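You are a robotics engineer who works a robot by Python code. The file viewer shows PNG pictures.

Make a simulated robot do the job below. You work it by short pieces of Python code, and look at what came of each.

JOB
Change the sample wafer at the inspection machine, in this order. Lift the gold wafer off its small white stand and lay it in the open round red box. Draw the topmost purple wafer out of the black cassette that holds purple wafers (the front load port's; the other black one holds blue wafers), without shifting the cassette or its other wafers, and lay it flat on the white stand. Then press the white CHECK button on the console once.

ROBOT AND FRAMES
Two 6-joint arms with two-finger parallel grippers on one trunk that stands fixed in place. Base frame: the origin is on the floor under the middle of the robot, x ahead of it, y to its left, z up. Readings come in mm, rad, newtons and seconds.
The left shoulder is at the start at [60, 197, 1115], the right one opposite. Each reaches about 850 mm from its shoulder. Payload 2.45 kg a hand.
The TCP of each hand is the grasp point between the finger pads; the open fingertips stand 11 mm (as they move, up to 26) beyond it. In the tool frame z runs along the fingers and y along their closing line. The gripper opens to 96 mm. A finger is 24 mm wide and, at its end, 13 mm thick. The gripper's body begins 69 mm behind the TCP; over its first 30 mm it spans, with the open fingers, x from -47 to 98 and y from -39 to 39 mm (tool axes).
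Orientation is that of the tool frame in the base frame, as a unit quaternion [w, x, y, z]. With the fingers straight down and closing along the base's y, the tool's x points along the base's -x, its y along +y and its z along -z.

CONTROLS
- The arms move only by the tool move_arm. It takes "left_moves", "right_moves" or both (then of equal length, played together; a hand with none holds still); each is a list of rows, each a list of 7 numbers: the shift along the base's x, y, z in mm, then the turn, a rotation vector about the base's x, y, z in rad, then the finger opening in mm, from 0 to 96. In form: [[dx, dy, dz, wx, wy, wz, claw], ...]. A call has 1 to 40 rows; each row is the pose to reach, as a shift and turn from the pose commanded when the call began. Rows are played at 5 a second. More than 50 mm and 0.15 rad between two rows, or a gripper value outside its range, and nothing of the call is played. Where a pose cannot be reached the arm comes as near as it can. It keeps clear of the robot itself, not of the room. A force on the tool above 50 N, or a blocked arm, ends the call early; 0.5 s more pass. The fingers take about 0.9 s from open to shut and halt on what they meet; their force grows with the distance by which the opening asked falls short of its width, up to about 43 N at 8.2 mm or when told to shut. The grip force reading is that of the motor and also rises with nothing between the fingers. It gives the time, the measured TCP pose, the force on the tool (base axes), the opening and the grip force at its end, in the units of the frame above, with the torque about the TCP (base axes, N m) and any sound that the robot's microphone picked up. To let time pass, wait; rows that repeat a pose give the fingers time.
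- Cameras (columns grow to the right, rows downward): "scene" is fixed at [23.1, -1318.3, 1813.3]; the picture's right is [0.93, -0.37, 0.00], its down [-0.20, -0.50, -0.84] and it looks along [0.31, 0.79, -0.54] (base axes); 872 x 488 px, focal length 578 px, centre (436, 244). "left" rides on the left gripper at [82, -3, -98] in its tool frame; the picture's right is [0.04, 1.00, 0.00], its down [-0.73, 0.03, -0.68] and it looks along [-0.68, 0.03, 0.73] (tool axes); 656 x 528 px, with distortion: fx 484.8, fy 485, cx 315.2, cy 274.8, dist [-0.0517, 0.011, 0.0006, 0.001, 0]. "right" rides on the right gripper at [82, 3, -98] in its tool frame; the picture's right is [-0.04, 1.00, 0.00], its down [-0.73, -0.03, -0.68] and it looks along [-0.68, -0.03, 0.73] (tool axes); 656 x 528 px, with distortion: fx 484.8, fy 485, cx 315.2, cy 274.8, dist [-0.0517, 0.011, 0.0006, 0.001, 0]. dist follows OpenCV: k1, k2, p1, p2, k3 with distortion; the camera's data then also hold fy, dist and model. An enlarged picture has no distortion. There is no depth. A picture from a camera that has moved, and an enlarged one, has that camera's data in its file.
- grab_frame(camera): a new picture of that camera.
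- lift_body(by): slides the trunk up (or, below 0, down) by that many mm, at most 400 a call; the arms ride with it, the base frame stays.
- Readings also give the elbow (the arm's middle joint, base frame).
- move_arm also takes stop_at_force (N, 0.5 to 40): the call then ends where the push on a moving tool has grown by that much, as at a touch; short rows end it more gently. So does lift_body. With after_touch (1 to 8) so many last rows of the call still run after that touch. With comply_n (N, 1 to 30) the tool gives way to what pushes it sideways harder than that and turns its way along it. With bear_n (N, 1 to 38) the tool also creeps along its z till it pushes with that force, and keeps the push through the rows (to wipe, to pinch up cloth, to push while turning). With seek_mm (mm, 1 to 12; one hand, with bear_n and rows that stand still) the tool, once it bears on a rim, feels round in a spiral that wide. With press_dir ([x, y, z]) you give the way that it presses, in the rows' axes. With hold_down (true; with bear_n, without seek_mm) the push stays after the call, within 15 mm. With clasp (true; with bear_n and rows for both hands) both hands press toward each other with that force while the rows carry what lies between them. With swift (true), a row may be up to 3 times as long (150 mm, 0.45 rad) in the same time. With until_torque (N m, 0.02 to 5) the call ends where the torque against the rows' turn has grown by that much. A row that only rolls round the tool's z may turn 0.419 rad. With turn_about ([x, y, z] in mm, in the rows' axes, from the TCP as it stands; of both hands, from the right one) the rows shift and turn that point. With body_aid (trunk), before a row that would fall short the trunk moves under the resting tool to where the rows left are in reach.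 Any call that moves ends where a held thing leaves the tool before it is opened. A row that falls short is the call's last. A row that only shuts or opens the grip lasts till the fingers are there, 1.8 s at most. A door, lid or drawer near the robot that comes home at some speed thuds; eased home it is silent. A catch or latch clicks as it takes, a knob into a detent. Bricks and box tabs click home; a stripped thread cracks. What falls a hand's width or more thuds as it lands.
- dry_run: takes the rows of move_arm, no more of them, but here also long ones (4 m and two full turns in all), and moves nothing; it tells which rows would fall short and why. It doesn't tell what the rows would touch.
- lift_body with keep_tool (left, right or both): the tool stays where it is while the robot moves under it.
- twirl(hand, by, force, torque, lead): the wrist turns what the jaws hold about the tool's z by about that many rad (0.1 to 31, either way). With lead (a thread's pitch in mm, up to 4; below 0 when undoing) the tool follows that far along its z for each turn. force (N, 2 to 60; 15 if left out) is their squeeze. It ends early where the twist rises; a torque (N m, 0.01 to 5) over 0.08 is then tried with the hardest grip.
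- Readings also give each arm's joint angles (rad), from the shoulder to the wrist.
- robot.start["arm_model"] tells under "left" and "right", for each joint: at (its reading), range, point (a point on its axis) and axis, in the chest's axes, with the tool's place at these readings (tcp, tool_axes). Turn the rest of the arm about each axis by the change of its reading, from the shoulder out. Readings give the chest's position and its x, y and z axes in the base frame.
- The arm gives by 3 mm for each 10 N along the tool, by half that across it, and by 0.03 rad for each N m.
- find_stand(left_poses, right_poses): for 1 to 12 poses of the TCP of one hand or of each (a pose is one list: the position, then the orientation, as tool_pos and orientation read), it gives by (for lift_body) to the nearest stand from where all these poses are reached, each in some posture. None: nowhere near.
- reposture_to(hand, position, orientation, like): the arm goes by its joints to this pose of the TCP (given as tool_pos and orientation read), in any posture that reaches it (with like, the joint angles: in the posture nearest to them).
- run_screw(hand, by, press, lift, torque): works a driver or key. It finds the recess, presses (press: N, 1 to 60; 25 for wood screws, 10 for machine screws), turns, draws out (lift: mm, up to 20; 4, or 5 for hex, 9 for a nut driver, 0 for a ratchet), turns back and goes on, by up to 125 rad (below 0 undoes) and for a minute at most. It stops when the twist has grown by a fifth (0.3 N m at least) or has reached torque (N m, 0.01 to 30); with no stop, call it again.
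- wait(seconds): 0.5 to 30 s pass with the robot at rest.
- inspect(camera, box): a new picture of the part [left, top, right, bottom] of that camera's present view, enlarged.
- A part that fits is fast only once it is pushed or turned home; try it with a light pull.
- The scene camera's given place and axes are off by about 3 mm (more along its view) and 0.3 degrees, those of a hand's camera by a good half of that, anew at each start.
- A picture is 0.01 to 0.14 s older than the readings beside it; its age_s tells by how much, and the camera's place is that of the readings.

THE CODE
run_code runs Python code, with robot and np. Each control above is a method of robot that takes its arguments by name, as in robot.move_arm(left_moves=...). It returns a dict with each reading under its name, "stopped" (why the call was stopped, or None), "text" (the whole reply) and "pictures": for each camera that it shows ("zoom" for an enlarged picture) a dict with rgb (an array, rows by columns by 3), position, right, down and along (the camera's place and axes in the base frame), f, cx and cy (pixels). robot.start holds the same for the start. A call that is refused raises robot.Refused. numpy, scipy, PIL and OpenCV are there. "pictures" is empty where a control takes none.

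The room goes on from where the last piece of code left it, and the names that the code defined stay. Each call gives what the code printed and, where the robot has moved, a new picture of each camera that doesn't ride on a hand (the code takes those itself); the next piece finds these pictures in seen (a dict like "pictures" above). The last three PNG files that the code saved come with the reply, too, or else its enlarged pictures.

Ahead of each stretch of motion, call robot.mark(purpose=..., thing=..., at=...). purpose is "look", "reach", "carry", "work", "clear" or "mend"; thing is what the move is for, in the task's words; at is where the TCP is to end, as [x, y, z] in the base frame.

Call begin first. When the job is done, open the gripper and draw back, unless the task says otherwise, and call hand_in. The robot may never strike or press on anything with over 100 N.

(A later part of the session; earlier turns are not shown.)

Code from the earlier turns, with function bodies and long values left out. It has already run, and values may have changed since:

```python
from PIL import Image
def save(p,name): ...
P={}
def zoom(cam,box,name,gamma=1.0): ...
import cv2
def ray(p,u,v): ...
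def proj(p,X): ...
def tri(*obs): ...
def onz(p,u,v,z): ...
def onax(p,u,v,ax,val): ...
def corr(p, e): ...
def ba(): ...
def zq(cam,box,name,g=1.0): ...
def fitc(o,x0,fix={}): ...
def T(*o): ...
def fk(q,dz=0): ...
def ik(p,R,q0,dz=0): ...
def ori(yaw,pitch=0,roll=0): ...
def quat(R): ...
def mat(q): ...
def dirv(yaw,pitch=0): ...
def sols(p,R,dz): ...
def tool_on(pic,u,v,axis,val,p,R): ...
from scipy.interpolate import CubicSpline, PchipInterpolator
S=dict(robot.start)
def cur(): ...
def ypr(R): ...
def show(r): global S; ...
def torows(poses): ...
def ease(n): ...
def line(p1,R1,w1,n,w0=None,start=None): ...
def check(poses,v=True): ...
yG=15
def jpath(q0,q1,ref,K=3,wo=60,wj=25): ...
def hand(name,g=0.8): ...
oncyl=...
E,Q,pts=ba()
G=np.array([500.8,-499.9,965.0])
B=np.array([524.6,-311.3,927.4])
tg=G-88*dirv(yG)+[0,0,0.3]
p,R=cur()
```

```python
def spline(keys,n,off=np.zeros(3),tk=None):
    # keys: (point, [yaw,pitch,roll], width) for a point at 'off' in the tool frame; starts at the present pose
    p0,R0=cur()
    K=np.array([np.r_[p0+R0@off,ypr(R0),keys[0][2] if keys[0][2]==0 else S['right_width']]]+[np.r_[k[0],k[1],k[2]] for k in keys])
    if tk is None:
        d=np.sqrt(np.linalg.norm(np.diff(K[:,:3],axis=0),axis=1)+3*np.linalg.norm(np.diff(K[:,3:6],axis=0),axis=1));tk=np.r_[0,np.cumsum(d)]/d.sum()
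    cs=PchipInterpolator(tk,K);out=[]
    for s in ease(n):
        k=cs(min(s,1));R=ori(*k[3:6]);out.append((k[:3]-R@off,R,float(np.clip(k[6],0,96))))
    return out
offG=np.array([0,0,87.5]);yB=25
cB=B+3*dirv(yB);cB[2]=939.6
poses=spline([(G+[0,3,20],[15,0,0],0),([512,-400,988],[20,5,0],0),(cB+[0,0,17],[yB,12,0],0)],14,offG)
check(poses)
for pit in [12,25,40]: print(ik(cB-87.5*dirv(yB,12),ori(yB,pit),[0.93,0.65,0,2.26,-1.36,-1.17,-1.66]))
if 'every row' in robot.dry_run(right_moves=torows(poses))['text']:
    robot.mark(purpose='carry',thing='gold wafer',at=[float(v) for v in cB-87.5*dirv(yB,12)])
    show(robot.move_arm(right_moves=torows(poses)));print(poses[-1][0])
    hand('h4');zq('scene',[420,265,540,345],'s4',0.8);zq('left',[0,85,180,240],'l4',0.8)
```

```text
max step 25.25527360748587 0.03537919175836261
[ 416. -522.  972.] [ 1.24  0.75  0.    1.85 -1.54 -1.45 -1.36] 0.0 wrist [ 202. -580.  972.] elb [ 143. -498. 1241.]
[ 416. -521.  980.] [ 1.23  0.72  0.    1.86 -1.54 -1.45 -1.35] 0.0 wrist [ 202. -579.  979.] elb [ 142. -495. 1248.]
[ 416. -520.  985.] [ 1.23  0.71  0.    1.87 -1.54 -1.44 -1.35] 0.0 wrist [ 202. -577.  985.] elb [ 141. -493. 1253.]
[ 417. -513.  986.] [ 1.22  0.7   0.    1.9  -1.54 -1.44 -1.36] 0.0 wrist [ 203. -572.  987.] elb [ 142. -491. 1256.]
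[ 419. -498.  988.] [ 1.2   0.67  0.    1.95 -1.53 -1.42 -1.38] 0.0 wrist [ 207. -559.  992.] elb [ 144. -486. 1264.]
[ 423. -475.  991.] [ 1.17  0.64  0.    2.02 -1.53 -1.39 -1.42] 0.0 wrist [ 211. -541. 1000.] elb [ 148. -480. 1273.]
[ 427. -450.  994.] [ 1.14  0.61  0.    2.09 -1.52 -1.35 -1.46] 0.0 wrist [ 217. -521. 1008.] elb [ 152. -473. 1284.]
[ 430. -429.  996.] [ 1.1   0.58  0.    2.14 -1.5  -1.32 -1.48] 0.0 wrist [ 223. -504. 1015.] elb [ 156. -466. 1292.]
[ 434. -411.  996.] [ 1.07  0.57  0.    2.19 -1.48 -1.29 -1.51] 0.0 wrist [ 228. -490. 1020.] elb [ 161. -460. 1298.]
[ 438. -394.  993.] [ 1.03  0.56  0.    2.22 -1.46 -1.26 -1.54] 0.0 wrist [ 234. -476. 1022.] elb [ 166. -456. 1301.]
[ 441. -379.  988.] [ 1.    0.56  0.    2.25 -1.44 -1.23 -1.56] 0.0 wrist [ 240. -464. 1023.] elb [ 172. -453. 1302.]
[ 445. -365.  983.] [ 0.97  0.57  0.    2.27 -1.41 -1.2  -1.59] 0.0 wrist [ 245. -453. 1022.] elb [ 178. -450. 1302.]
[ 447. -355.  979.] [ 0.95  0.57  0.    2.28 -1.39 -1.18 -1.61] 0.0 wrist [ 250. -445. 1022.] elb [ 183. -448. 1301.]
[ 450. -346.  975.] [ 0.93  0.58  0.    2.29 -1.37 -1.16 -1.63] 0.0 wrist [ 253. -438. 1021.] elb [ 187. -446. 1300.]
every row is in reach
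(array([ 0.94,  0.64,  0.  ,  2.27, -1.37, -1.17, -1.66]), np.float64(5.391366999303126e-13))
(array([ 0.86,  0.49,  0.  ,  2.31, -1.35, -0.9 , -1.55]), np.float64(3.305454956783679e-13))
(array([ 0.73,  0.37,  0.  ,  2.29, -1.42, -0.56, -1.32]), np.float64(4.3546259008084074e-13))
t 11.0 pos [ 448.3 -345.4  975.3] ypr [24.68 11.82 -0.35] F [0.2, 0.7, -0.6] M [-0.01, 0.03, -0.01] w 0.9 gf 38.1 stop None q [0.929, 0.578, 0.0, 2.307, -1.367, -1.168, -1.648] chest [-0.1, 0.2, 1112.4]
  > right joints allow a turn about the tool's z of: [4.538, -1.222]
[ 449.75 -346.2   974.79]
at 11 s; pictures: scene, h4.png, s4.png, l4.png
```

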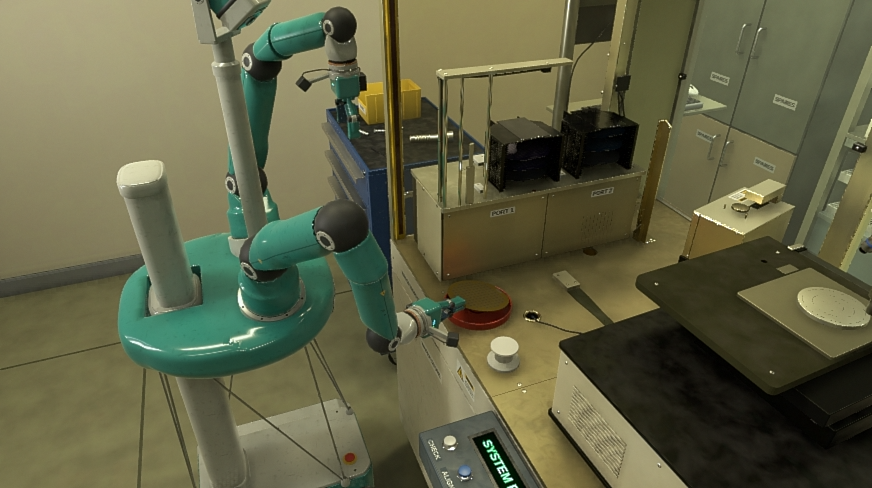

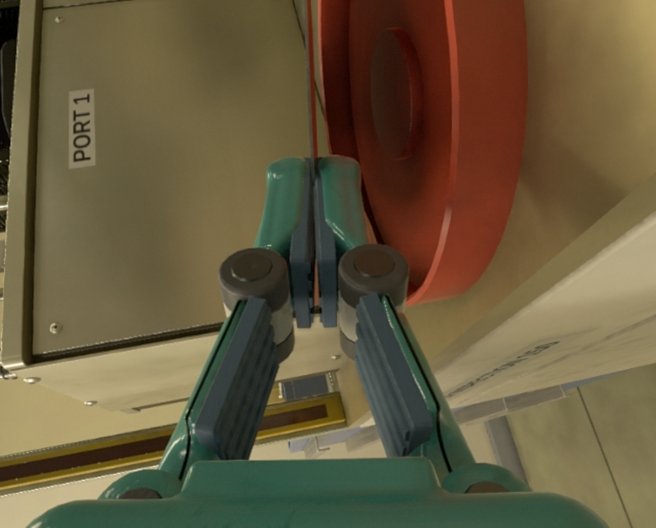

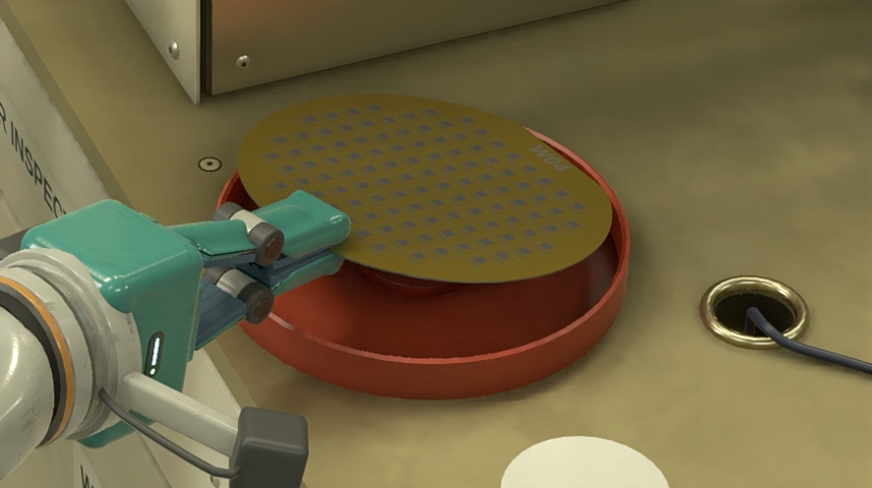

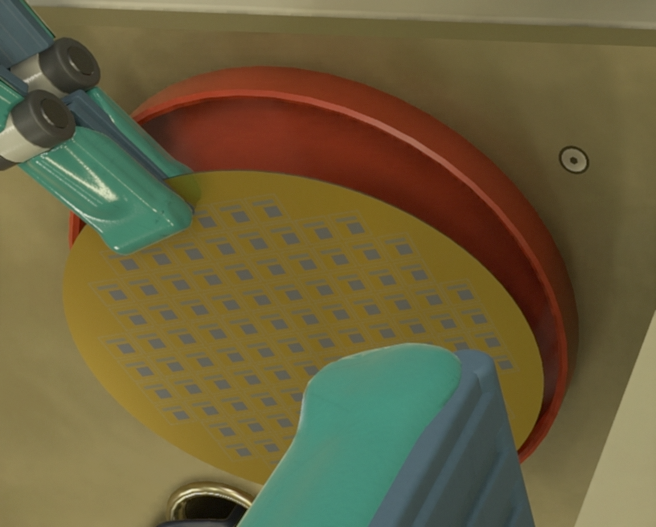

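```python
def circ(C,r,a=np.array([1,0,0]),b=np.array([0,1,0]),n=90):
    t=np.linspace(0,2*np.pi,n,endpoint=False);return np.array(C)+r*(np.outer(np.cos(t),a)+np.outer(np.sin(t),b))
def over(name,sets,g=0.8):
    im=np.ascontiguousarray(((Q[name]['rgb']/255)**g*255).astype(np.uint8))
    for X,col in zip(sets,[(0,255,255),(0,255,0),(255,255,255),(255,0,255),(255,255,0)]):
        for u,v in proj(Q[name],X):
            if abs(u)<3000 and abs(v)<3000: cv2.circle(im,(int(round(u)),int(round(v))),1,col,-1)
    Image.fromarray(im).save(name+'_o.png')
p,R=cur()
for n in ['s4','l4','h4']: over(n,[circ(p+R@offG,75,R[:,0],R[:,2]),circ([*B[:2],937.3],80.3),circ(B,25),circ(G-[0,0,0.5],30)])
print(p+R@offG,cB)
```

```text
[ 526.12 -309.63  957.37] [ 527.32 -310.03  939.6 ]
at 11 s; pictures: s4_o.png, l4_o.png, h4_o.png
```

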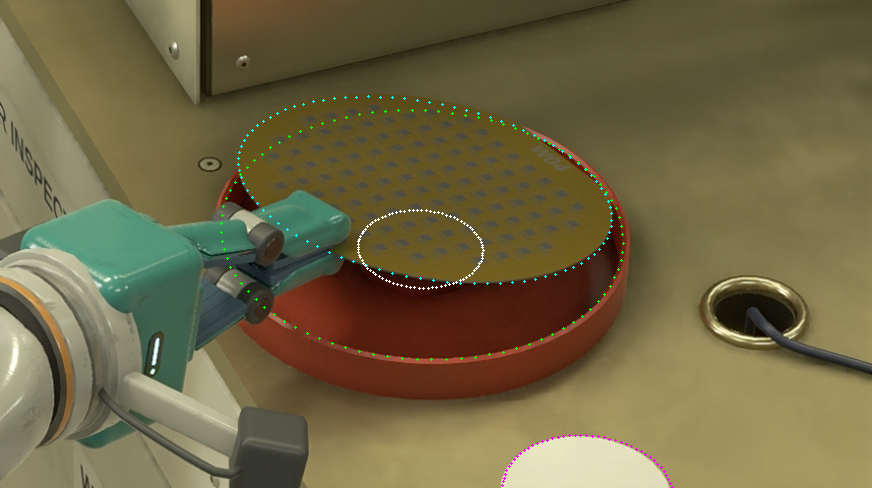

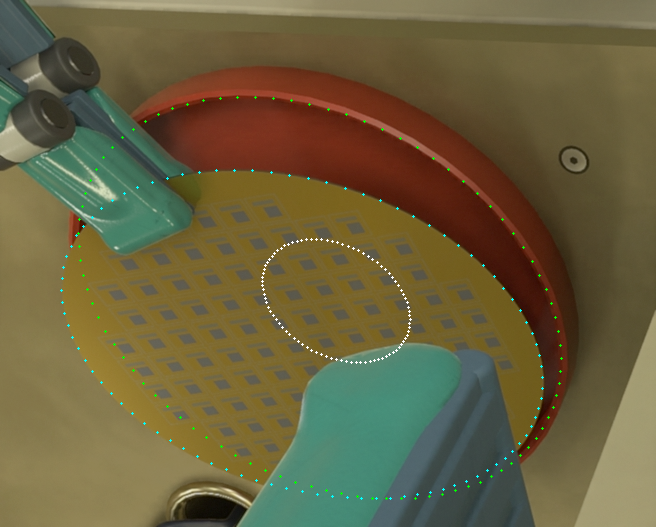

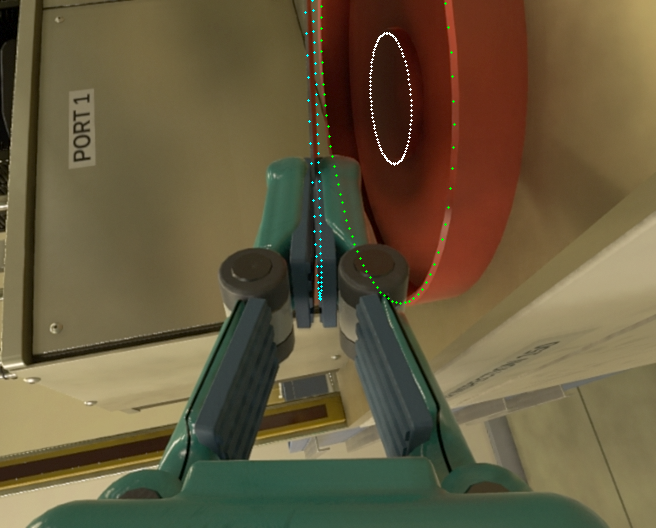

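```python
tg=cB+[0,-0.3,-0.3]-87.5*dirv(yB,12)
show(robot.move_arm(right_moves=torows(line(tg,ori(yB,12),0,5)),stop_at_force=3));print(tg)
hand('h5');zq('scene',[420,265,540,345],'s5',0.8);zq('right',[280,100,460,320],'h5a',0.7)
p,R=cur();print(p+R@offG,p+R@[0,0,162])
```

```text
t 12.3 pos [ 450.1 -346.3  956. ] ypr [24.87 12.09  0.08] F [0.6, -0.4, -0.3] M [0.01, 0.02, 0.0] w 0.9 gf 37.8 stop None q [0.941, 0.634, 0.0, 2.278, -1.368, -1.169, -1.667] chest [0.0, 0.1, 1112.4]
  > right joints allow a turn about the tool's z of: [4.538, -1.222]
[ 449.75 -346.5   957.49]
[ 527.73 -310.32  937.67] [ 593.82 -279.69  922.06]
at 12 s; pictures: scene, h5.png, s5.png, h5a.png
```

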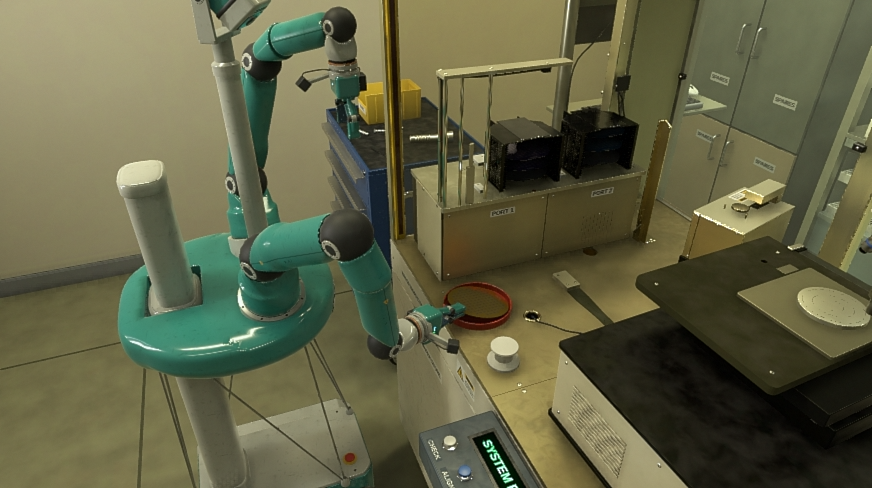

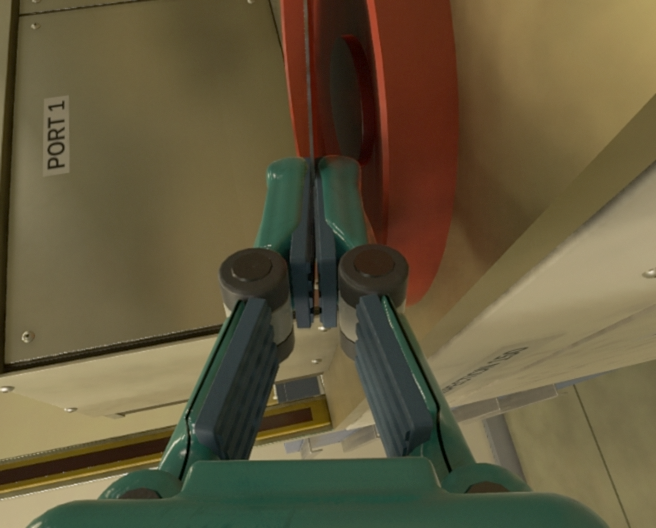

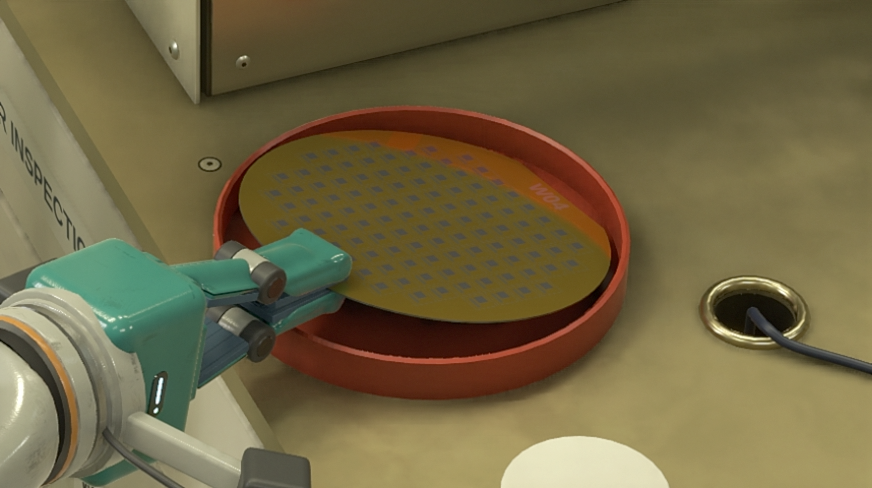

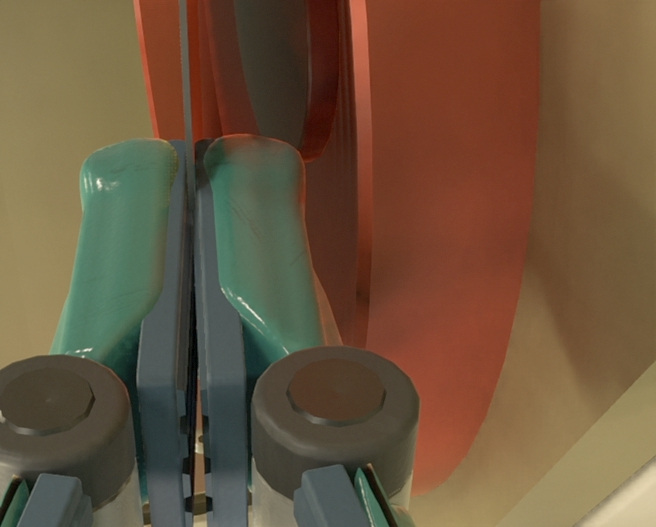

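```python
p,R=cur();C=p+R@[0,0.45,12.5]+[0,0,-0.8]
def rel(pit,w,back):
    Rr=ori(yB,pit);return (C-Rr@[0,w/2,12.5+back],Rr,w)
robot.mark(purpose='clear',thing='gold wafer',at=[float(v) for v in rel(40,15,26)[0]])
show(robot.move_arm(right_moves=torows([rel(12.09,8,0)])))
poses=[rel(16,15,0),rel(23,15,0),rel(30,15,0),rel(36,15,1),rel(40,15,3.5),rel(40,15,7),rel(40,15,11),rel(40,15,17),rel(40,15,26)]
check(poses,False)
show(robot.move_arm(right_moves=torows(poses)))
hand('h6');zq('scene',[420,265,540,345],'s6',0.8);zq('left',[0,85,180,240],'l6',0.8)
```

```text
t 13.0 pos [ 450.2 -346.8  959.5] ypr [25.22 12.23  0.03] F [0.9, 0.3, 0.0] M [-0.01, 0.01, 0.02] w 8.0 gf 0.6 stop None q [0.934, 0.625, 0.0, 2.272, -1.377, -1.162, -1.649] chest [-0.1, 0.1, 1112.4]
  > right joints allow a turn about the tool's z of: [4.538, -1.222]
max step 9.000000000000002 0.12217304763960318
every row is in reach
t 15.2 pos [ 440.6 -352.6  984.9] ypr [25.1  39.74 -0.08] F [-0.1, 0.7, -0.1] M [-0.01, 0.02, 0.0] w 14.6 gf 0.2 stop None q [0.747, 0.278, 0.0, 2.304, -1.56, -0.567, -1.175] chest [-0.3, 0.2, 1112.4]
  > right joints allow a turn about the tool's z of: [4.189, -1.745]
at 15 s; pictures: scene, h6.png, s6.png, l6.png
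```

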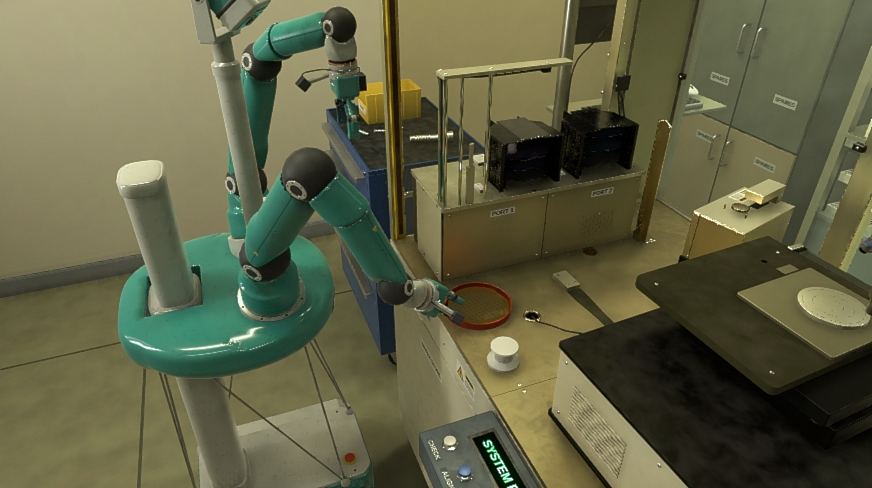

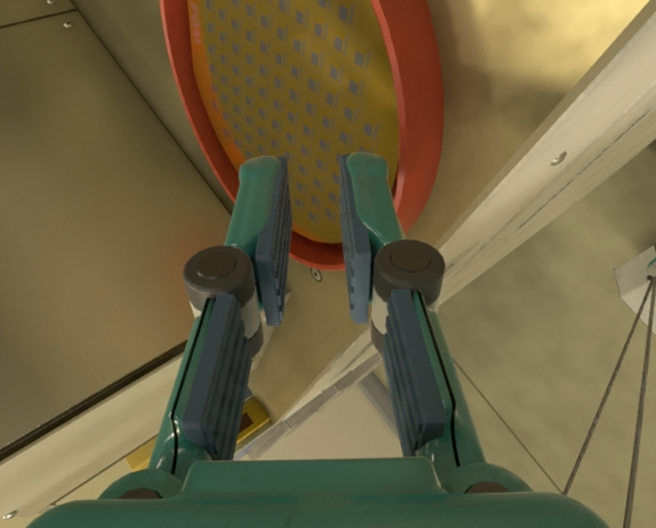

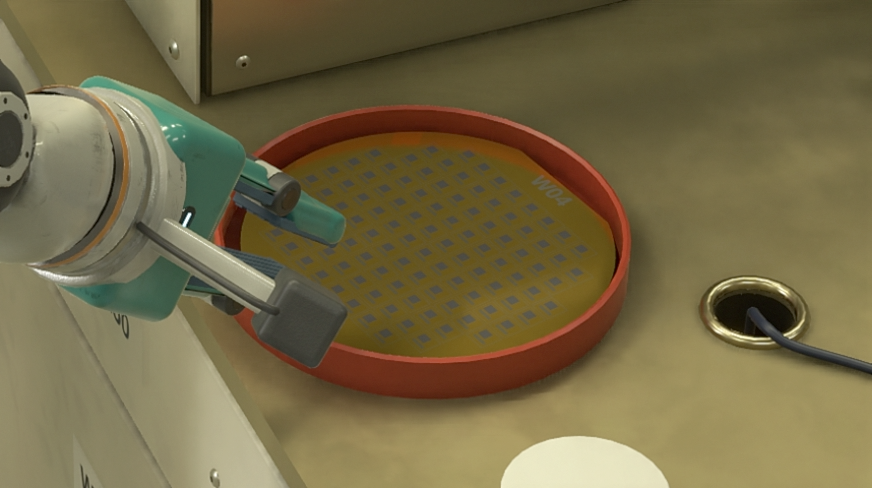

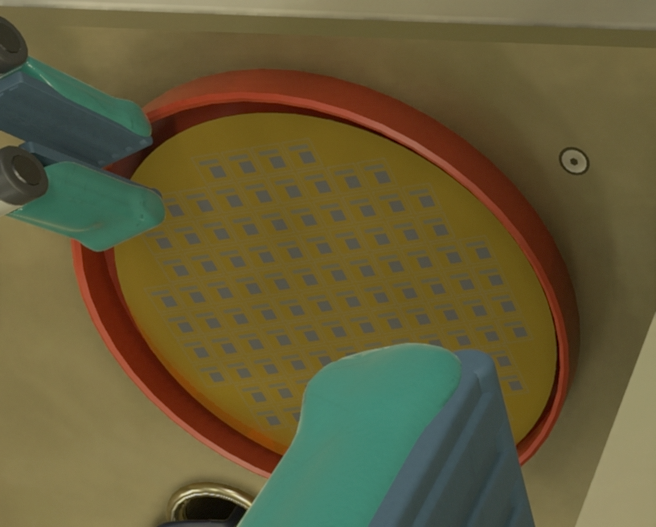

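```python
print('table screw',T(('zm',506,142),('right0',5,439)))
print('machine top corner',onax(Q['zw'],636,305,1,-668))
wf=fitc({'zc2':[(335,272),(370,279),(410,281),(441,280),(553,252),(568,236),(572,218),(565,203)],'h1c':[(268,232),(266,280),(270,335),(299,136)],'rc2':[(254,474),(300,440),(355,408)]},[720,-90,1220,75],{3:75});print(wf)
W=wf[0][:3].copy()
yW=55
edge=W-75*dirv(66);tW=edge-11*dirv(yW);print(tW)
preW=tW-36*dirv(yW)
poses=spline([([585,-285,1170],[45,8,0],15),(preW,[yW,0,0],15)],16)
check(poses)
for pp,Rr,w in poses[-8:]: print('tip',(pp+Rr@[-12,20,26]).round(0),'body',(pp+Rr@[-47,39,-69]).round(0))
```

```text
table screw (array([ 694.55, -679.52, 1199.5 ]), array([0.03, 0.03]))
machine top corner [ 514.01 -668.   1111.48]
(array([ 736.26,  -91.08, 1220.86,   75.  ]), np.float64(0.47))
[ 699.44 -168.6  1220.86]
max step 30.717866902248065 0.0835142794327934
[ 450. -350. 1000.] [ 0.74  0.27  0.    2.27 -1.62 -0.61 -1.11] 0.0 wrist [ 292. -429. 1134.] elb [ 151. -382. 1380.]
[ 462. -347. 1020.] [ 0.73  0.26  0.    2.23 -1.66 -0.67 -1.06] 0.0 wrist [ 300. -434. 1143.] elb [ 150. -380. 1382.]
[ 476. -342. 1042.] [ 0.71  0.26  0.    2.19 -1.69 -0.74 -1.01] 0.0 wrist [ 310. -439. 1152.] elb [ 150. -378. 1383.]
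[ 492. -336. 1065.] [ 0.68  0.26  0.    2.13 -1.72 -0.81 -0.96] 0.0 wrist [ 324. -444. 1162.] elb [ 153. -377. 1383.]
[ 509. -328. 1089.] [ 0.65  0.27  0.    2.07 -1.73 -0.88 -0.92] 0.0 wrist [ 341. -447. 1171.] elb [ 159. -376. 1382.]
[ 527. -319. 1112.] [ 0.62  0.3   0.    2.   -1.73 -0.94 -0.88] 0.0 wrist [ 360. -448. 1180.] elb [ 166. -375. 1379.]
[ 546. -309. 1134.] [ 0.58  0.32  0.    1.93 -1.72 -0.99 -0.84] 0.0 wrist [ 381. -447. 1187.] elb [ 177. -374. 1375.]
[ 564. -298. 1153.] [ 0.54  0.36  0.    1.85 -1.72 -1.04 -0.79] 0.0 wrist [ 404. -445. 1194.] elb [ 189. -373. 1371.]
[ 583. -286. 1168.] [ 0.5   0.4   0.    1.77 -1.71 -1.07 -0.75] 0.0 wrist [ 427. -441. 1200.] elb [ 202. -371. 1365.]
[ 601. -274. 1181.] [ 0.46  0.44  0.    1.69 -1.71 -1.09 -0.71] 0.0 wrist [ 450. -435. 1205.] elb [ 216. -368. 1358.]
[ 618. -260. 1193.] [ 0.42  0.48  0.    1.61 -1.71 -1.11 -0.67] 0.0 wrist [ 472. -426. 1209.] elb [ 230. -364. 1351.]
[ 633. -246. 1202.] [ 0.38  0.52  0.    1.54 -1.7  -1.12 -0.64] 0.0 wrist [ 493. -417. 1213.] elb [ 244. -359. 1345.]
[ 648. -232. 1210.] [ 0.34  0.56  0.    1.47 -1.7  -1.13 -0.6 ] 0.0 wrist [ 511. -406. 1216.] elb [ 256. -354. 1338.]
[ 660. -219. 1215.] [ 0.31  0.6   0.    1.41 -1.7  -1.13 -0.57] 0.0 wrist [ 528. -396. 1218.] elb [ 268. -348. 1331.]
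[ 671. -207. 1219.] [ 0.29  0.64  0.    1.35 -1.7  -1.13 -0.55] 0.0 wrist [ 541. -387. 1220.] elb [ 277. -343. 1325.]
[ 679. -198. 1221.] [ 0.27  0.66  0.    1.31 -1.71 -1.12 -0.52] 0.0 wrist [ 552. -380. 1221.] elb [ 285. -338. 1320.]
every row is in reach
tip [ 591. -262. 1145.] body [ 497. -305. 1140.]
tip [ 608. -249. 1159.] body [ 517. -295. 1150.]
tip [ 625. -234. 1171.] body [ 535. -283. 1159.]
tip [ 640. -219. 1181.] body [ 552. -271. 1167.]
tip [ 654. -204. 1189.] body [ 568. -258. 1173.]
tip [ 666. -191. 1195.] body [ 581. -246. 1177.]
tip [ 676. -179. 1199.] body [ 592. -236. 1180.]
tip [ 684. -170. 1201.] body [ 601. -228. 1182.]
at 15 s; pictures: scene
```

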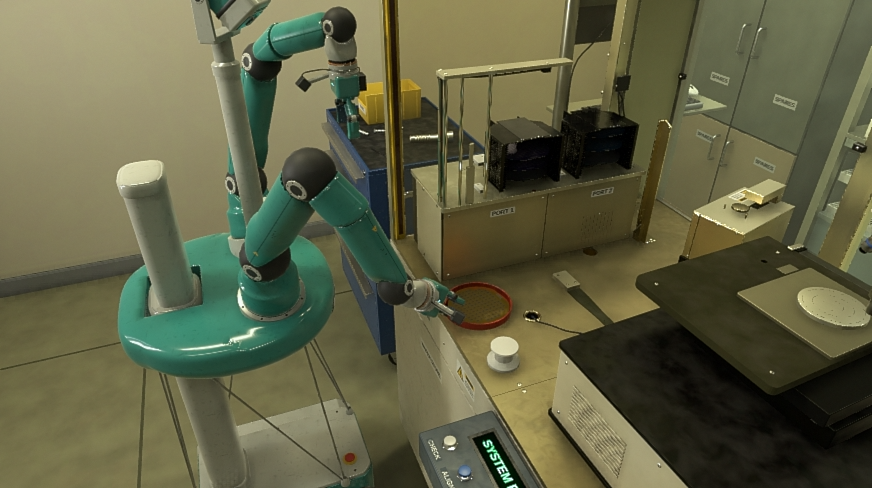

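```python
robot.mark(purpose='reach',thing='topmost purple wafer',at=[float(v) for v in tW])
show(robot.move_arm(right_moves=torows(poses)))
hand('h7',0.55);zq('right',[200,10,440,300],'h7a',0.5);zq('scene',[450,112,590,215],'s7',0.55)
```

```text
t 19.0 pos [ 677.9 -196.4 1220.7] ypr [54.93  0.46  0.37] F [0.1, 0.4, 0.4] M [0.02, 0.0, 0.0] w 14.6 gf 0.2 stop None q [0.265, 0.654, 0.0, 1.326, -1.707, -1.117, -0.525] chest [0.0, 0.1, 1112.4]
  > right joints allow a turn about the tool's z of: [3.491, -2.443]
at 19 s; pictures: scene, h7.png, h7a.png, s7.png
```

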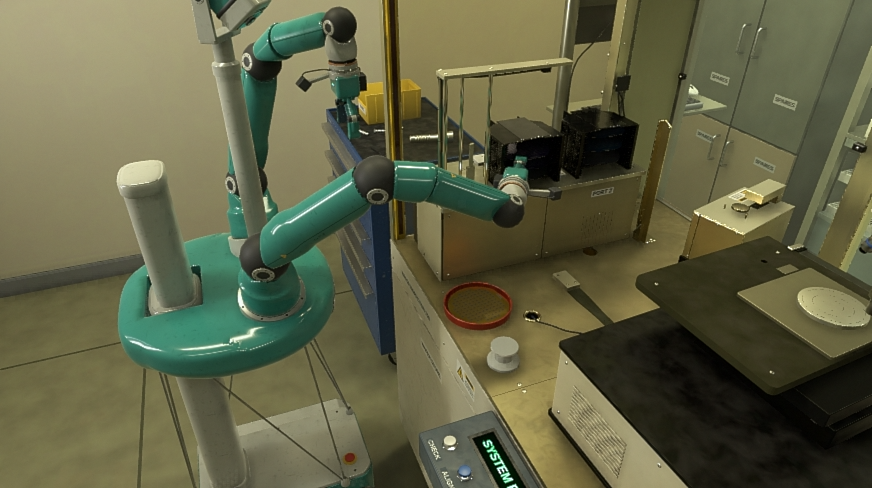

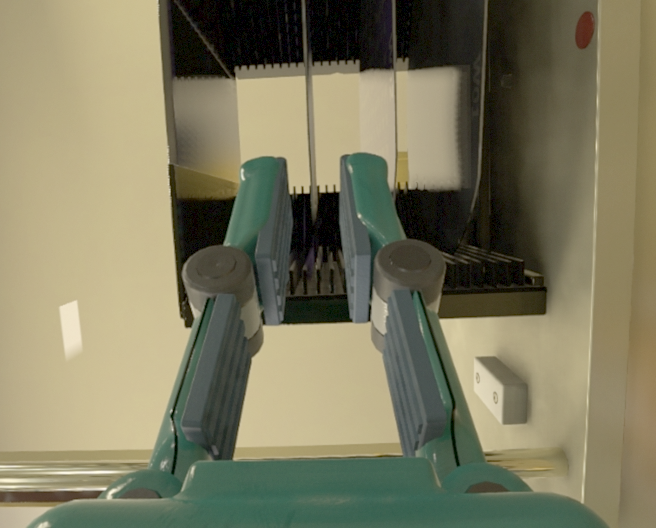

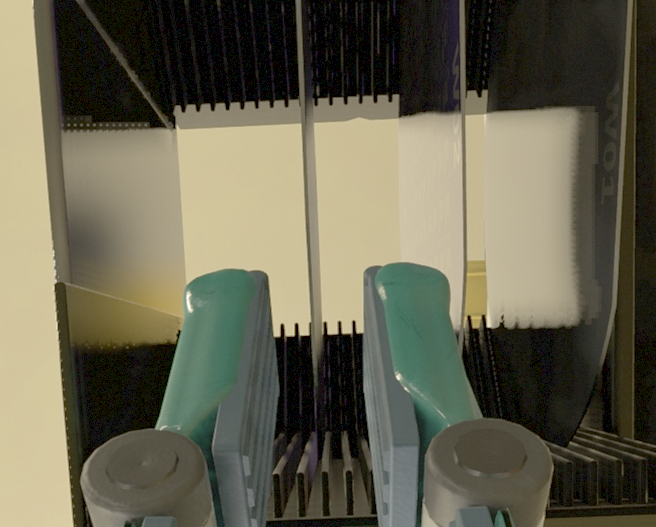

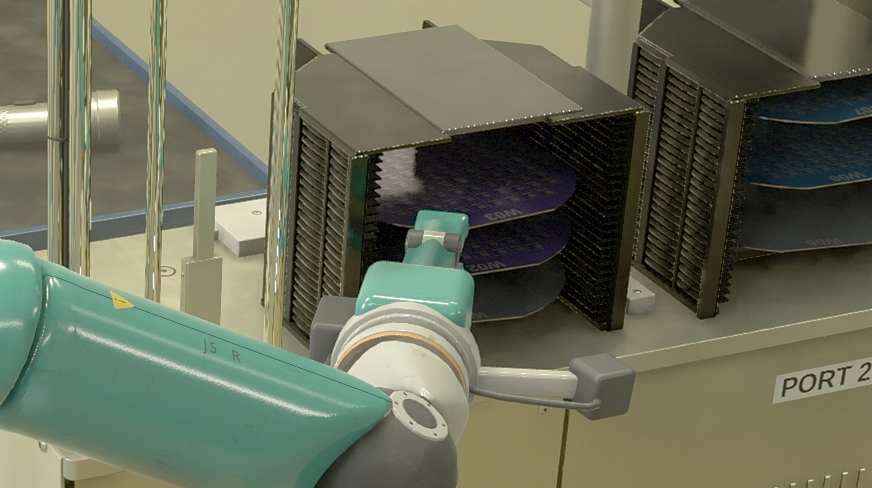

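```python
zq('right',[270,170,370,310],'h7b',0.5);zq('right',[255,0,365,110],'h7c',0.6)
p,R=cur();print(Q['h7']['position'])
for u,v in [(299,10),(303,120),(307,230),(311,320)]:
    X,_=oncyl(Q['h7a'],u,v,W,74);print(X,R.T@(X-p))
print('dot',onz(Q['h7'],585,30,1140.5),T(('h7',585,30),('rc2',40,120)))
print('cass corner',onz(Q['h7'],546,313,1140),onz(Q['h7'],546,290,1140),[onz(Q['zc2'],u,v,1140) for u,v in [(280,467),(300,464),(613,405),(630,403),(213,395)]],[onz(Q['lc'],u,v,1140) for u,v in [(151,291),(351,297)]])
over('h7',[circ(W,75),circ(W-[0,0,28.6],75),circ(W-[0,0,57.2],75)],0.55)
```

```text
[ 688.29 -325.24 1216.37]
[ 749.   -163.97 1220.2 ] [39.56 -0.28 67.4 ]
[ 730.44 -164.85 1220.32] [24.86 -0.22 56.01]
[ 712.12 -161.03 1220.56] [ 7.68 -0.3  48.61]
[ 696.17 -153.28 1220.75] [-9.83 -0.35 45.79]
dot [ 735.02 -181.87 1140.5 ] (array([ 736.4 , -178.57, 1139.64]), array([0.88, 0.88]))
cass corner [ 648.16 -159.01 1140.  ] [ 656.27 -158.56 1140.  ] [array([ 649.2 , -154.32, 1140.  ]), array([ 658.61, -154.96, 1140.  ]), array([ 816.48, -154.7 , 1140.  ]), array([ 824.7 , -155.75, 1140.  ]), array([ 652.97,  -79.18, 1140.  ])] [array([ 650.55, -157.99, 1140.  ]), array([ 652.5,  -55.5, 1140. ])]
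at 19 s; pictures: h7b.png, h7c.png, h7_o.png
```

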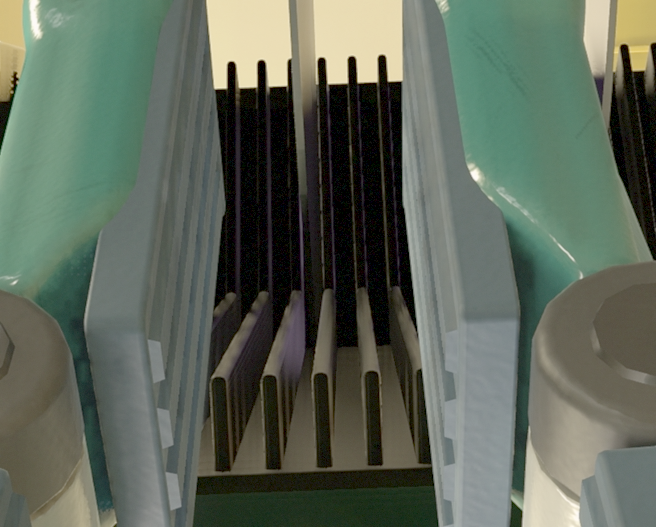

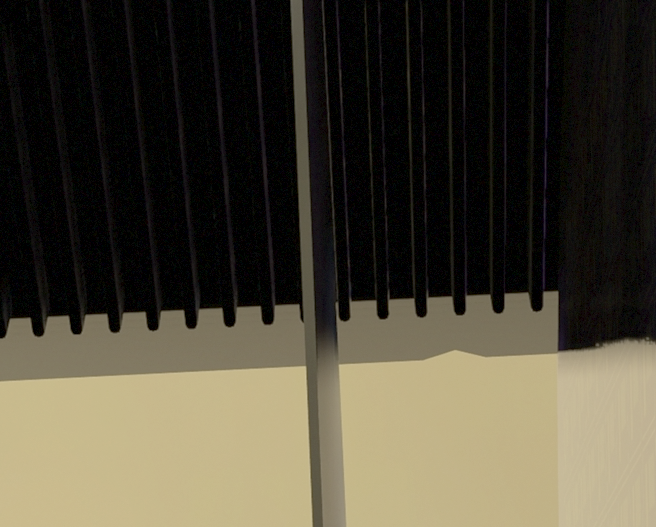

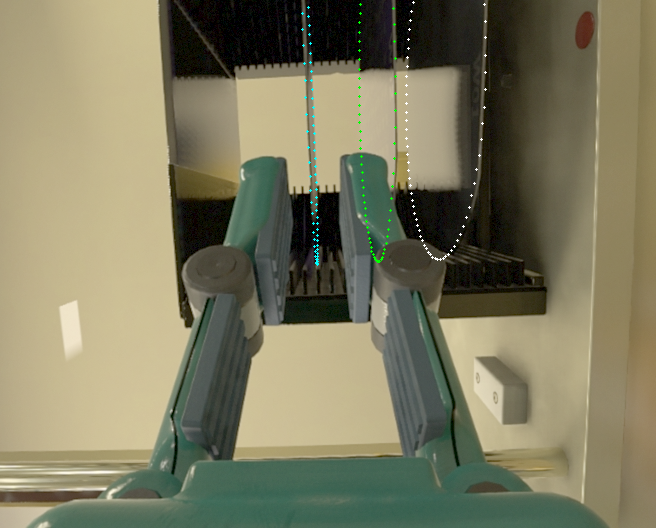

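```python
def prof(n,v,u0,u1,dv=4):
    a=Q[n]['rgb'][v-dv:v+dv+1,u0:u1].astype(float).mean(0);g=np.linalg.norm(np.diff(a,axis=0),axis=1)
    from scipy.signal import find_peaks
    pk,_=find_peaks(g,height=2.5,prominence=2);o=[]
    for i in pk:
        d=0.5*(g[i-1]-g[i+1])/(g[i-1]-2*g[i]+g[i+1]);o.append((round(float(u0+i+0.5+d),2),round(float(g[i]),1)))
    return o
for v in [10,50,100,145]: print('h4',v,prof('h4',v,300,325))
for v in [10,60,125]: print('h5a',v,prof('h5a',v,170,215))
for v in [10,30,150,265]: print('h3a',v,prof('h3a',v,230,265))
for v in [10,150,280,400,515]: print('h7c',v,prof('h7c',v,280,355))
for v in [10,45,120,190]: print('h7b',v,prof('h7b',v,280,325))
print(ypr(fk(np.array(S['right_joint angles']))[1]))
```

```text
h4 10 [(301.76, 10.2), (306.94, 18.6), (310.89, 25.9), (317.38, 35.9), (320.45, 52.3)]
h4 50 [(303.63, 6.4), (308.41, 22.1), (313.05, 28.1), (318.25, 24.1), (320.93, 51.8)]
h4 100 [(307.45, 14.2), (310.58, 20.0), (314.86, 19.6), (318.11, 17.9), (321.25, 23.8)]
h4 145 [(309.52, 16.2), (312.58, 24.0), (316.82, 24.9)]
h5a 10 [(178.66, 19.0), (186.11, 24.9), (197.31, 7.1), (204.47, 6.1), (208.92, 5.7)]
h5a 60 [(175.43, 2.9), (180.55, 23.3), (188.25, 28.1), (199.38, 4.4), (210.6, 4.5)]
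h5a 125 [(184.22, 16.8), (191.11, 25.3), (202.42, 5.0), (206.6, 3.9)]
h3a 10 [(237.49, 20.8), (242.59, 9.7), (251.43, 3.5), (261.63, 12.0)]
h3a 30 [(237.77, 12.0), (243.44, 10.3), (251.14, 6.7)]
h3a 150 [(242.66, 7.2), (248.31, 26.1), (252.81, 48.7), (256.55, 2.8)]
h3a 265 [(248.7, 12.3), (253.49, 45.0), (258.21, 51.2)]
h7c 10 [(290.43, 51.1), (301.96, 43.3), (321.52, 18.8), (323.52, 20.4), (335.63, 8.4), (337.45, 10.9)]
h7c 150 [(296.25, 38.5), (307.66, 44.7), (328.52, 19.3), (330.51, 22.3), (342.9, 8.5)]
h7c 280 [(301.5, 45.7), (313.11, 37.0), (336.26, 20.7), (348.78, 12.6)]
h7c 400 [(306.8, 102.8), (317.47, 36.5), (334.6, 4.8), (340.28, 45.8)]
h7c 515 [(311.63, 115.5), (322.06, 35.0), (337.49, 3.1), (340.78, 4.1), (345.35, 51.4)]
h7b 10 [(288.51, 134.0), (296.3, 47.7), (309.2, 5.8), (313.31, 71.9)]
h7b 45 [(290.56, 142.4), (298.37, 46.2), (310.48, 8.0), (314.55, 88.6)]
h7b 120 [(288.23, 5.0), (294.23, 47.8), (302.66, 45.7), (313.36, 2.5), (317.69, 31.6)]
h7b 190 [(298.43, 29.8), (300.51, 5.3), (306.52, 15.0), (319.46, 23.8), (321.53, 24.2)]
[54.93  0.33  0.2 ]
at 19 s; pictures: none, as the robot has not moved
```

```python
p,R=cur()
Bc=np.stack([Q['h7']['right'],Q['h7']['down'],Q['h7']['along']],1);Rtc=R.T@Bc;ptc=R.T@(Q['h7']['position']-p);print(ptc)
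def tray(n,u,v):
    c,d=ray(Q[n],u,v);Bn=np.stack([Q[n]['right'],Q[n]['down'],Q[n]['along']],1);return ptc,Rtc@Bn.T@d
def plane(o,cen):
    X=[]
    for n,u,v,sg in o:
        c,d=tray(n,u,v);i=[0,2];a=d[i]@d[i];w=c[i]-cen[i];b=w@d[i];t=(-b+sg*np.sqrt(max(b*b-a*(w@w-74.5**2),0)))/a;X.append(c+t*d)
    X=np.array(X);A=np.c_[np.ones(len(X)),X[:,0],X[:,2]-(cen[2]-69)];k=np.linalg.lstsq(A,X[:,1],rcond=None)[0]
    print('underside y at grip %.2f; slope x %.2f deg; slope z %.2f deg; res'%(k[0],np.degrees(k[1]),np.degrees(k[2])),A@k-X[:,1])
plane([('h4',310.89,10,-1),('h4',317.38,10,1),('h4',313.05,50,-1),('h4',318.25,50,1),('h4',314.86,100,-1),('h4',318.11,100,1)],offG)
plane([('h5a',186.1,10,-1),('h5a',197.3,10,1),('h5a',188.25,60,-1),('h5a',199.4,60,1),('h5a',191.1,125,-1),('h5a',202.4,125,1)],offG)
plane([('h3a',242.6,10,-1),('h3a',251.4,10,1),('h3a',243.4,30,-1),('h3a',251.1,30,1),('h3a',248.3,150,-1),('h3a',253.5,265,-1)],offG)
plane([('h7c',302,10,-1),('h7c',323.5,10,1),('h7c',317.5,400,-1),('h7c',340.3,400,1),('h7c',322.1,515,-1),('h7c',345.35,515,1),('h7b',296.3,10,-1),('h7b',313.3,10,1),('h7b',298.4,45,-1),('h7b',314.55,45,1)],R.T@(W-p))
print('level by readings: slope x',np.degrees(R[2,0]),'slope z',np.degrees(R[2,2]))
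```

```text
[ 82.57   4.59 -99.44]
underside y at grip 1.80; slope x 1.09 deg; slope z 0.57 deg; res [ 0.4  -0.08 -0.04 -0.19 -0.33  0.25]
underside y at grip 1.96; slope x -0.45 deg; slope z -0.49 deg; res [-0.03  0.   -0.    0.02  0.04 -0.03]
underside y at grip 1.78; slope x -0.21 deg; slope z -0.38 deg; res [ 0.02 -0.17  0.01  0.17 -0.   -0.02]
underside y at grip 0.22; slope x -0.14 deg; slope z -0.44 deg; res [ 0.   -0.07 -0.01  0.08  0.01  0.05  0.02 -0.03 -0.01 -0.04]
level by readings: slope x -0.3660266186186532 slope z -0.4556985533804943
at 19 s; pictures: none, as the robot has not moved
```

```python
r=robot.grab_frame(camera='right');print([k for k in r],r['text'])
log={'right0':([300.0,-319.0,1359.5],mat(robot.start['right_orientation'])),'h1':([380.9,-534.7,968.6],ori(15.11,0.03,0.18)),'h2':([415.6,-524,963.6],ori(15.11,0.03,0.18)),'h3':([415.8,-522.5,965],ori(15.11,0.03,0.18)),'h4':([448.3,-345.4,975.3],ori(24.68,11.82,-0.35)),'h5':([450.1,-346.3,956],ori(24.87,12.09,0.08)),'h6':([440.6,-352.6,984.9],ori(25.1,39.74,-0.08)),'h7':cur()}
for n,(pp,Rr) in log.items():
    print(n,Rr.T@(P[n]['position']-pp),np.round(Rr.T@P[n]['along']*100,2),np.round(Rr.T@P[n]['down']*100,2))
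print(S['right_orientation'])
```

```text
['stopped', 'text', 'taken', 'pictures'] taken
right0 [ 80.9    1.86 -98.06] [-67.8   -2.74  73.46] [-73.39  -3.02 -67.85]
h1 [ 81.5    3.6  -97.93] [-67.51  -2.85  73.72] [-73.67  -2.88 -67.57]
h2 [ 81.87   4.59 -98.13] [-67.75  -2.86  73.5 ] [-73.44  -2.75 -67.81]
h3 [ 83.19   2.89 -98.59] [-67.62  -2.51  73.62] [-73.56  -2.84 -67.69]
h4 [ 82.82   3.7  -95.79] [-67.96  -2.87  73.32] [-73.26  -2.74 -68.02]
h5 [ 82.75   3.16 -98.83] [-67.82  -2.46  73.44] [-73.39  -3.   -67.86]
h6 [ 82.39   4.39 -96.33] [-67.72  -2.81  73.52] [-73.45  -2.97 -67.78]
h7 [ 82.61   4.75 -98.26] [-67.92  -2.68  73.34] [-73.29  -2.64 -67.98]
[-0.672, 0.676, -0.216, 0.21]
at 19 s; pictures: none, as the robot has not moved
```

```python
p,R=cur()
tg=p+34.5*dirv(yW)+[0.8,-0.5,2.2]
show(robot.move_arm(right_moves=torows(line(tg,ori(54.93,0.28,0.27),15,5)),stop_at_force=3))
hand('h8',0.55);zq('right',[270,140,380,300],'h8b',0.6);zq('right',[255,0,375,160],'h8c',0.6)
for v in [10,100,200,300,400,500]: print('h8c',v,prof('h8c',v,270,355))
for v in [10,45,120,190,260,330]: print('h8b',v,prof('h8b',v,260,325))
```

```text
t 20.9 pos [ 697.8 -170.6 1222.2] ypr [55.   -0.23 -0.18] F [-0.6, 1.0, 0.2] M [0.01, -0.03, -0.02] w 14.6 gf 0.0 stop None q [0.208, 0.707, 0.0, 1.258, -1.688, -1.072, -0.511] chest [0.0, 0.1, 1112.4]
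  > right joints allow a turn about the tool's z of: [3.491, -2.443]
h8c 10 [(282.47, 4.9), (284.39, 5.2), (305.51, 2.6), (316.4, 11.6), (323.6, 40.0), (333.27, 37.0), (336.52, 3.6), (338.51, 5.0), (348.11, 3.3)]
h8c 100 [(289.18, 4.3), (318.44, 24.2), (320.56, 23.3), (326.22, 37.8), (335.67, 43.2), (339.51, 6.4), (341.51, 8.2), (349.55, 4.8), (351.45, 4.6)]
h8c 200 [(292.4, 4.4), (294.49, 7.1), (322.43, 27.3), (324.55, 27.3), (328.93, 36.1), (338.35, 38.9), (342.58, 7.3), (344.39, 7.2)]
h8c 300 [(288.98, 37.9), (297.43, 44.1), (318.25, 36.0), (326.47, 37.1), (332.27, 31.0), (341.16, 28.0), (344.94, 51.5)]
h8c 400 [(334.85, 95.9), (343.49, 45.8), (347.94, 53.1)]
h8c 500 [(337.83, 91.1), (346.33, 38.9), (350.67, 65.2)]
h8b 10 [(303.67, 109.4), (312.45, 43.7), (317.12, 59.8)]
h8b 45 [(304.69, 102.8), (313.46, 45.3), (317.95, 56.1)]
h8b 120 [(306.71, 118.7), (315.45, 50.4), (320.32, 78.1)]
h8b 190 [(309.08, 109.3), (317.47, 60.4), (322.11, 61.0)]
h8b 260 [(271.26, 5.5), (275.67, 4.9), (298.76, 12.3), (304.64, 15.2), (311.64, 127.9), (319.5, 55.6)]
h8b 330 [(280.29, 6.9), (308.29, 21.1), (313.14, 34.6), (322.32, 36.5)]
at 21 s; pictures: scene, h8.png, h8b.png, h8c.png
```

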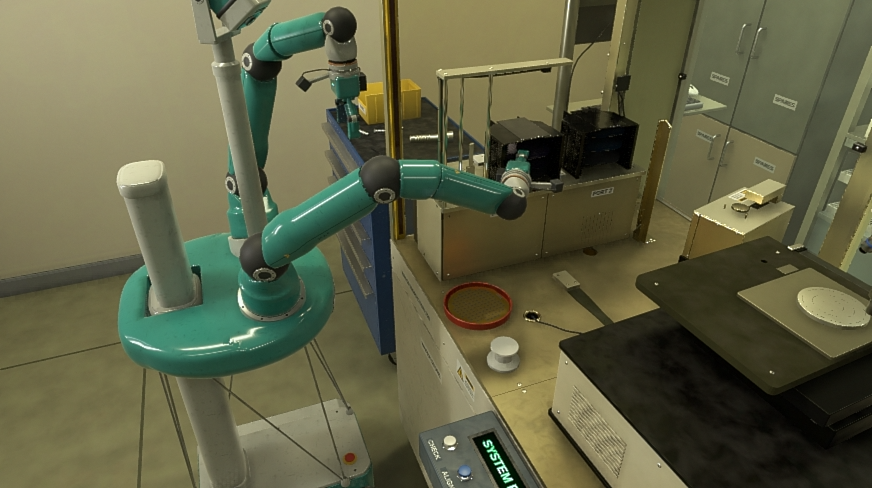

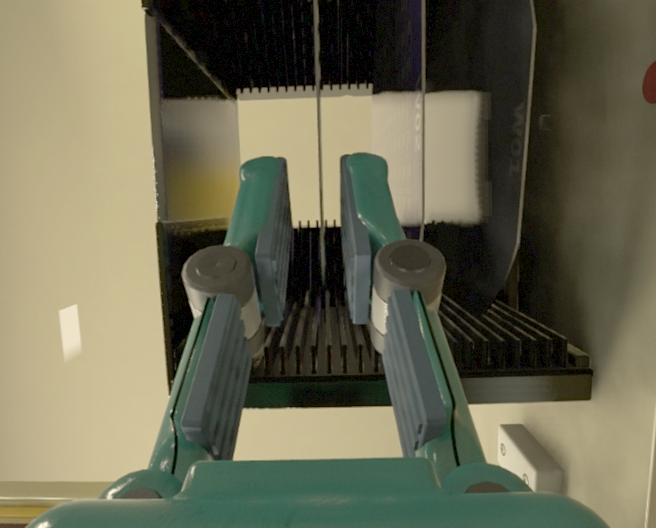

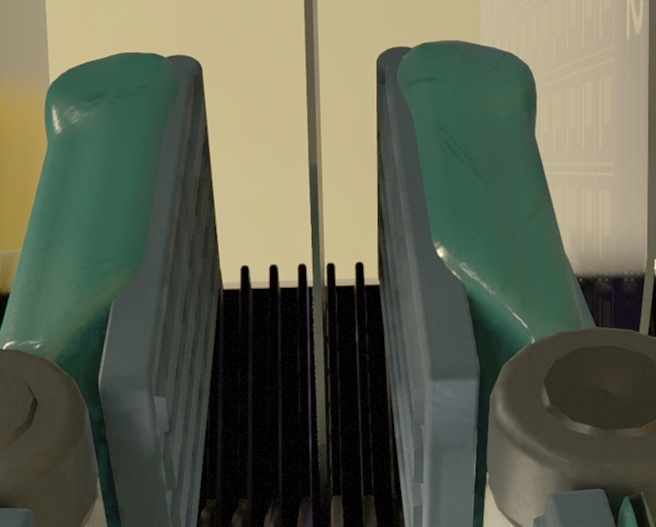

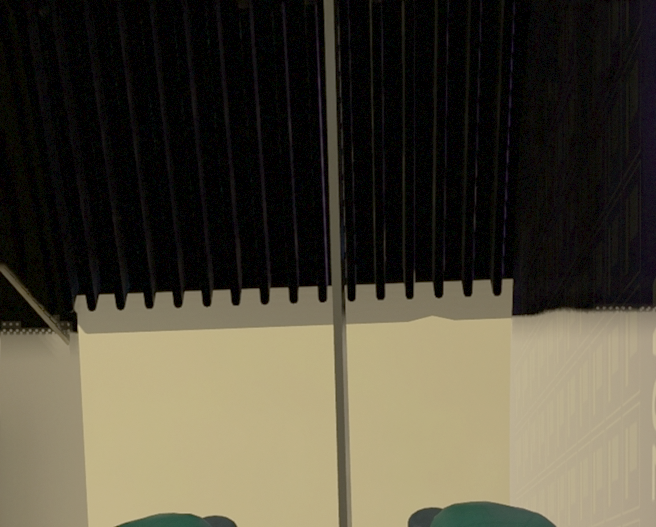

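```python
p,R=cur();print(R.T@(W-p))
plane([('h8c',333.3,10,-1),('h8c',341.16,300,-1),('h8c',344.94,300,1),('h8c',343.5,400,-1),('h8c',347.94,400,1),('h8c',346.33,500,-1),('h8c',350.67,500,1),('h8b',315.45,120,-1),('h8b',320.32,120,1),('h8b',317.47,190,-1),('h8b',322.1,190,1),('h8b',322.3,330,-1)],R.T@(W-p))
def ton(n,u,v,x):
    c,d=tray(n,u,v);return c+d*(x-c[0])/d[0]
print(ton('h8b',203,70,10.5),ton('h8b',376,62,10.5),ton('h8b',223,288,-10.5),ton('h8b',378,282,-10.5))
print(ton('h5a',180,140,10.5),ton('h5a',196,140,10.5), ton('h5a',187.6,125,10.5))
print(oncyl(Q['h8'],425,150,W,74),oncyl(Q['h8'],321,150,W,74))
```

```text
[-14.11   1.65  87.2 ]
underside y at grip 3.71; slope x 0.18 deg; slope z 0.04 deg; res [-0.03 -0.03  0.03  0.01  0.01  0.01  0.02  0.03 -0.04  0.03 -0.02 -0.01]
[10.5  -6.2  26.75] [10.5   9.2  27.06] [-10.5   -5.76  22.37] [-10.5    9.11  22.51]
[10.5   0.02 28.41] [10.5   2.01 28.27] [10.5   0.95 32.09]
(array([ 722.87, -163.85, 1191.3 ]), np.float64(74.0)) (array([ 723.79, -164.02, 1219.69]), np.float64(74.0))
at 21 s; pictures: none, as the robot has not moved
```

```python
p,R=cur()
t1=p+[0,0,-1.1];R1=ori(55,-0.03,-0.03)
show(robot.move_arm(right_moves=torows([(t1,R1,9),(t1,R1,0)])))
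hand('h9',0.55);zq('right',[270,140,380,300],'h9b',0.6);zq('right',[255,0,375,160],'h9c',0.6);zq('scene',[450,112,590,215],'s9',0.55)
for v in [10,100,200,300,400,500]: print('h9c',v,prof('h9c',v,270,365,2))
```

```text
t 21.5 pos [ 697.9 -170.8 1220.1] ypr [54.87 -0.11  0.46] F [-0.2, -0.5, 0.5] M [-0.01, -0.01, -0.03] w 0.9 gf 22.3 stop None q [0.209, 0.709, 0.0, 1.26, -1.688, -1.072, -0.506] chest [0.0, 0.2, 1112.4]
  > right joints allow a turn about the tool's z of: [3.491, -2.443]
h9c 10 [(297.34, 44.1), (306.77, 46.2), (332.39, 8.0), (354.35, 6.9)]
h9c 100 [(271.59, 6.6), (274.46, 5.4), (300.7, 44.5), (310.03, 41.1), (320.48, 2.9), (323.73, 8.7), (325.41, 10.9), (334.46, 6.4), (336.61, 5.3), (357.21, 9.9)]
h9c 200 [(278.62, 5.9), (304.41, 41.2), (313.85, 40.4), (324.95, 4.7), (328.48, 19.5), (330.55, 19.0), (340.33, 23.7), (359.91, 8.9)]
h9c 300 [(276.4, 68.2), (285.91, 62.9), (305.45, 67.4), (308.1, 38.3), (317.4, 40.2), (321.51, 5.6), (328.78, 67.2), (334.52, 65.7), (343.08, 64.5)]
h9c 400 [(312.41, 108.5), (320.77, 36.9), (329.03, 4.5), (333.18, 54.8)]
h9c 500 [(316.14, 92.1), (324.45, 39.4), (332.6, 4.3), (337.01, 50.7)]
at 22 s; pictures: scene, h9b.png, h9c.png, s9.png
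```

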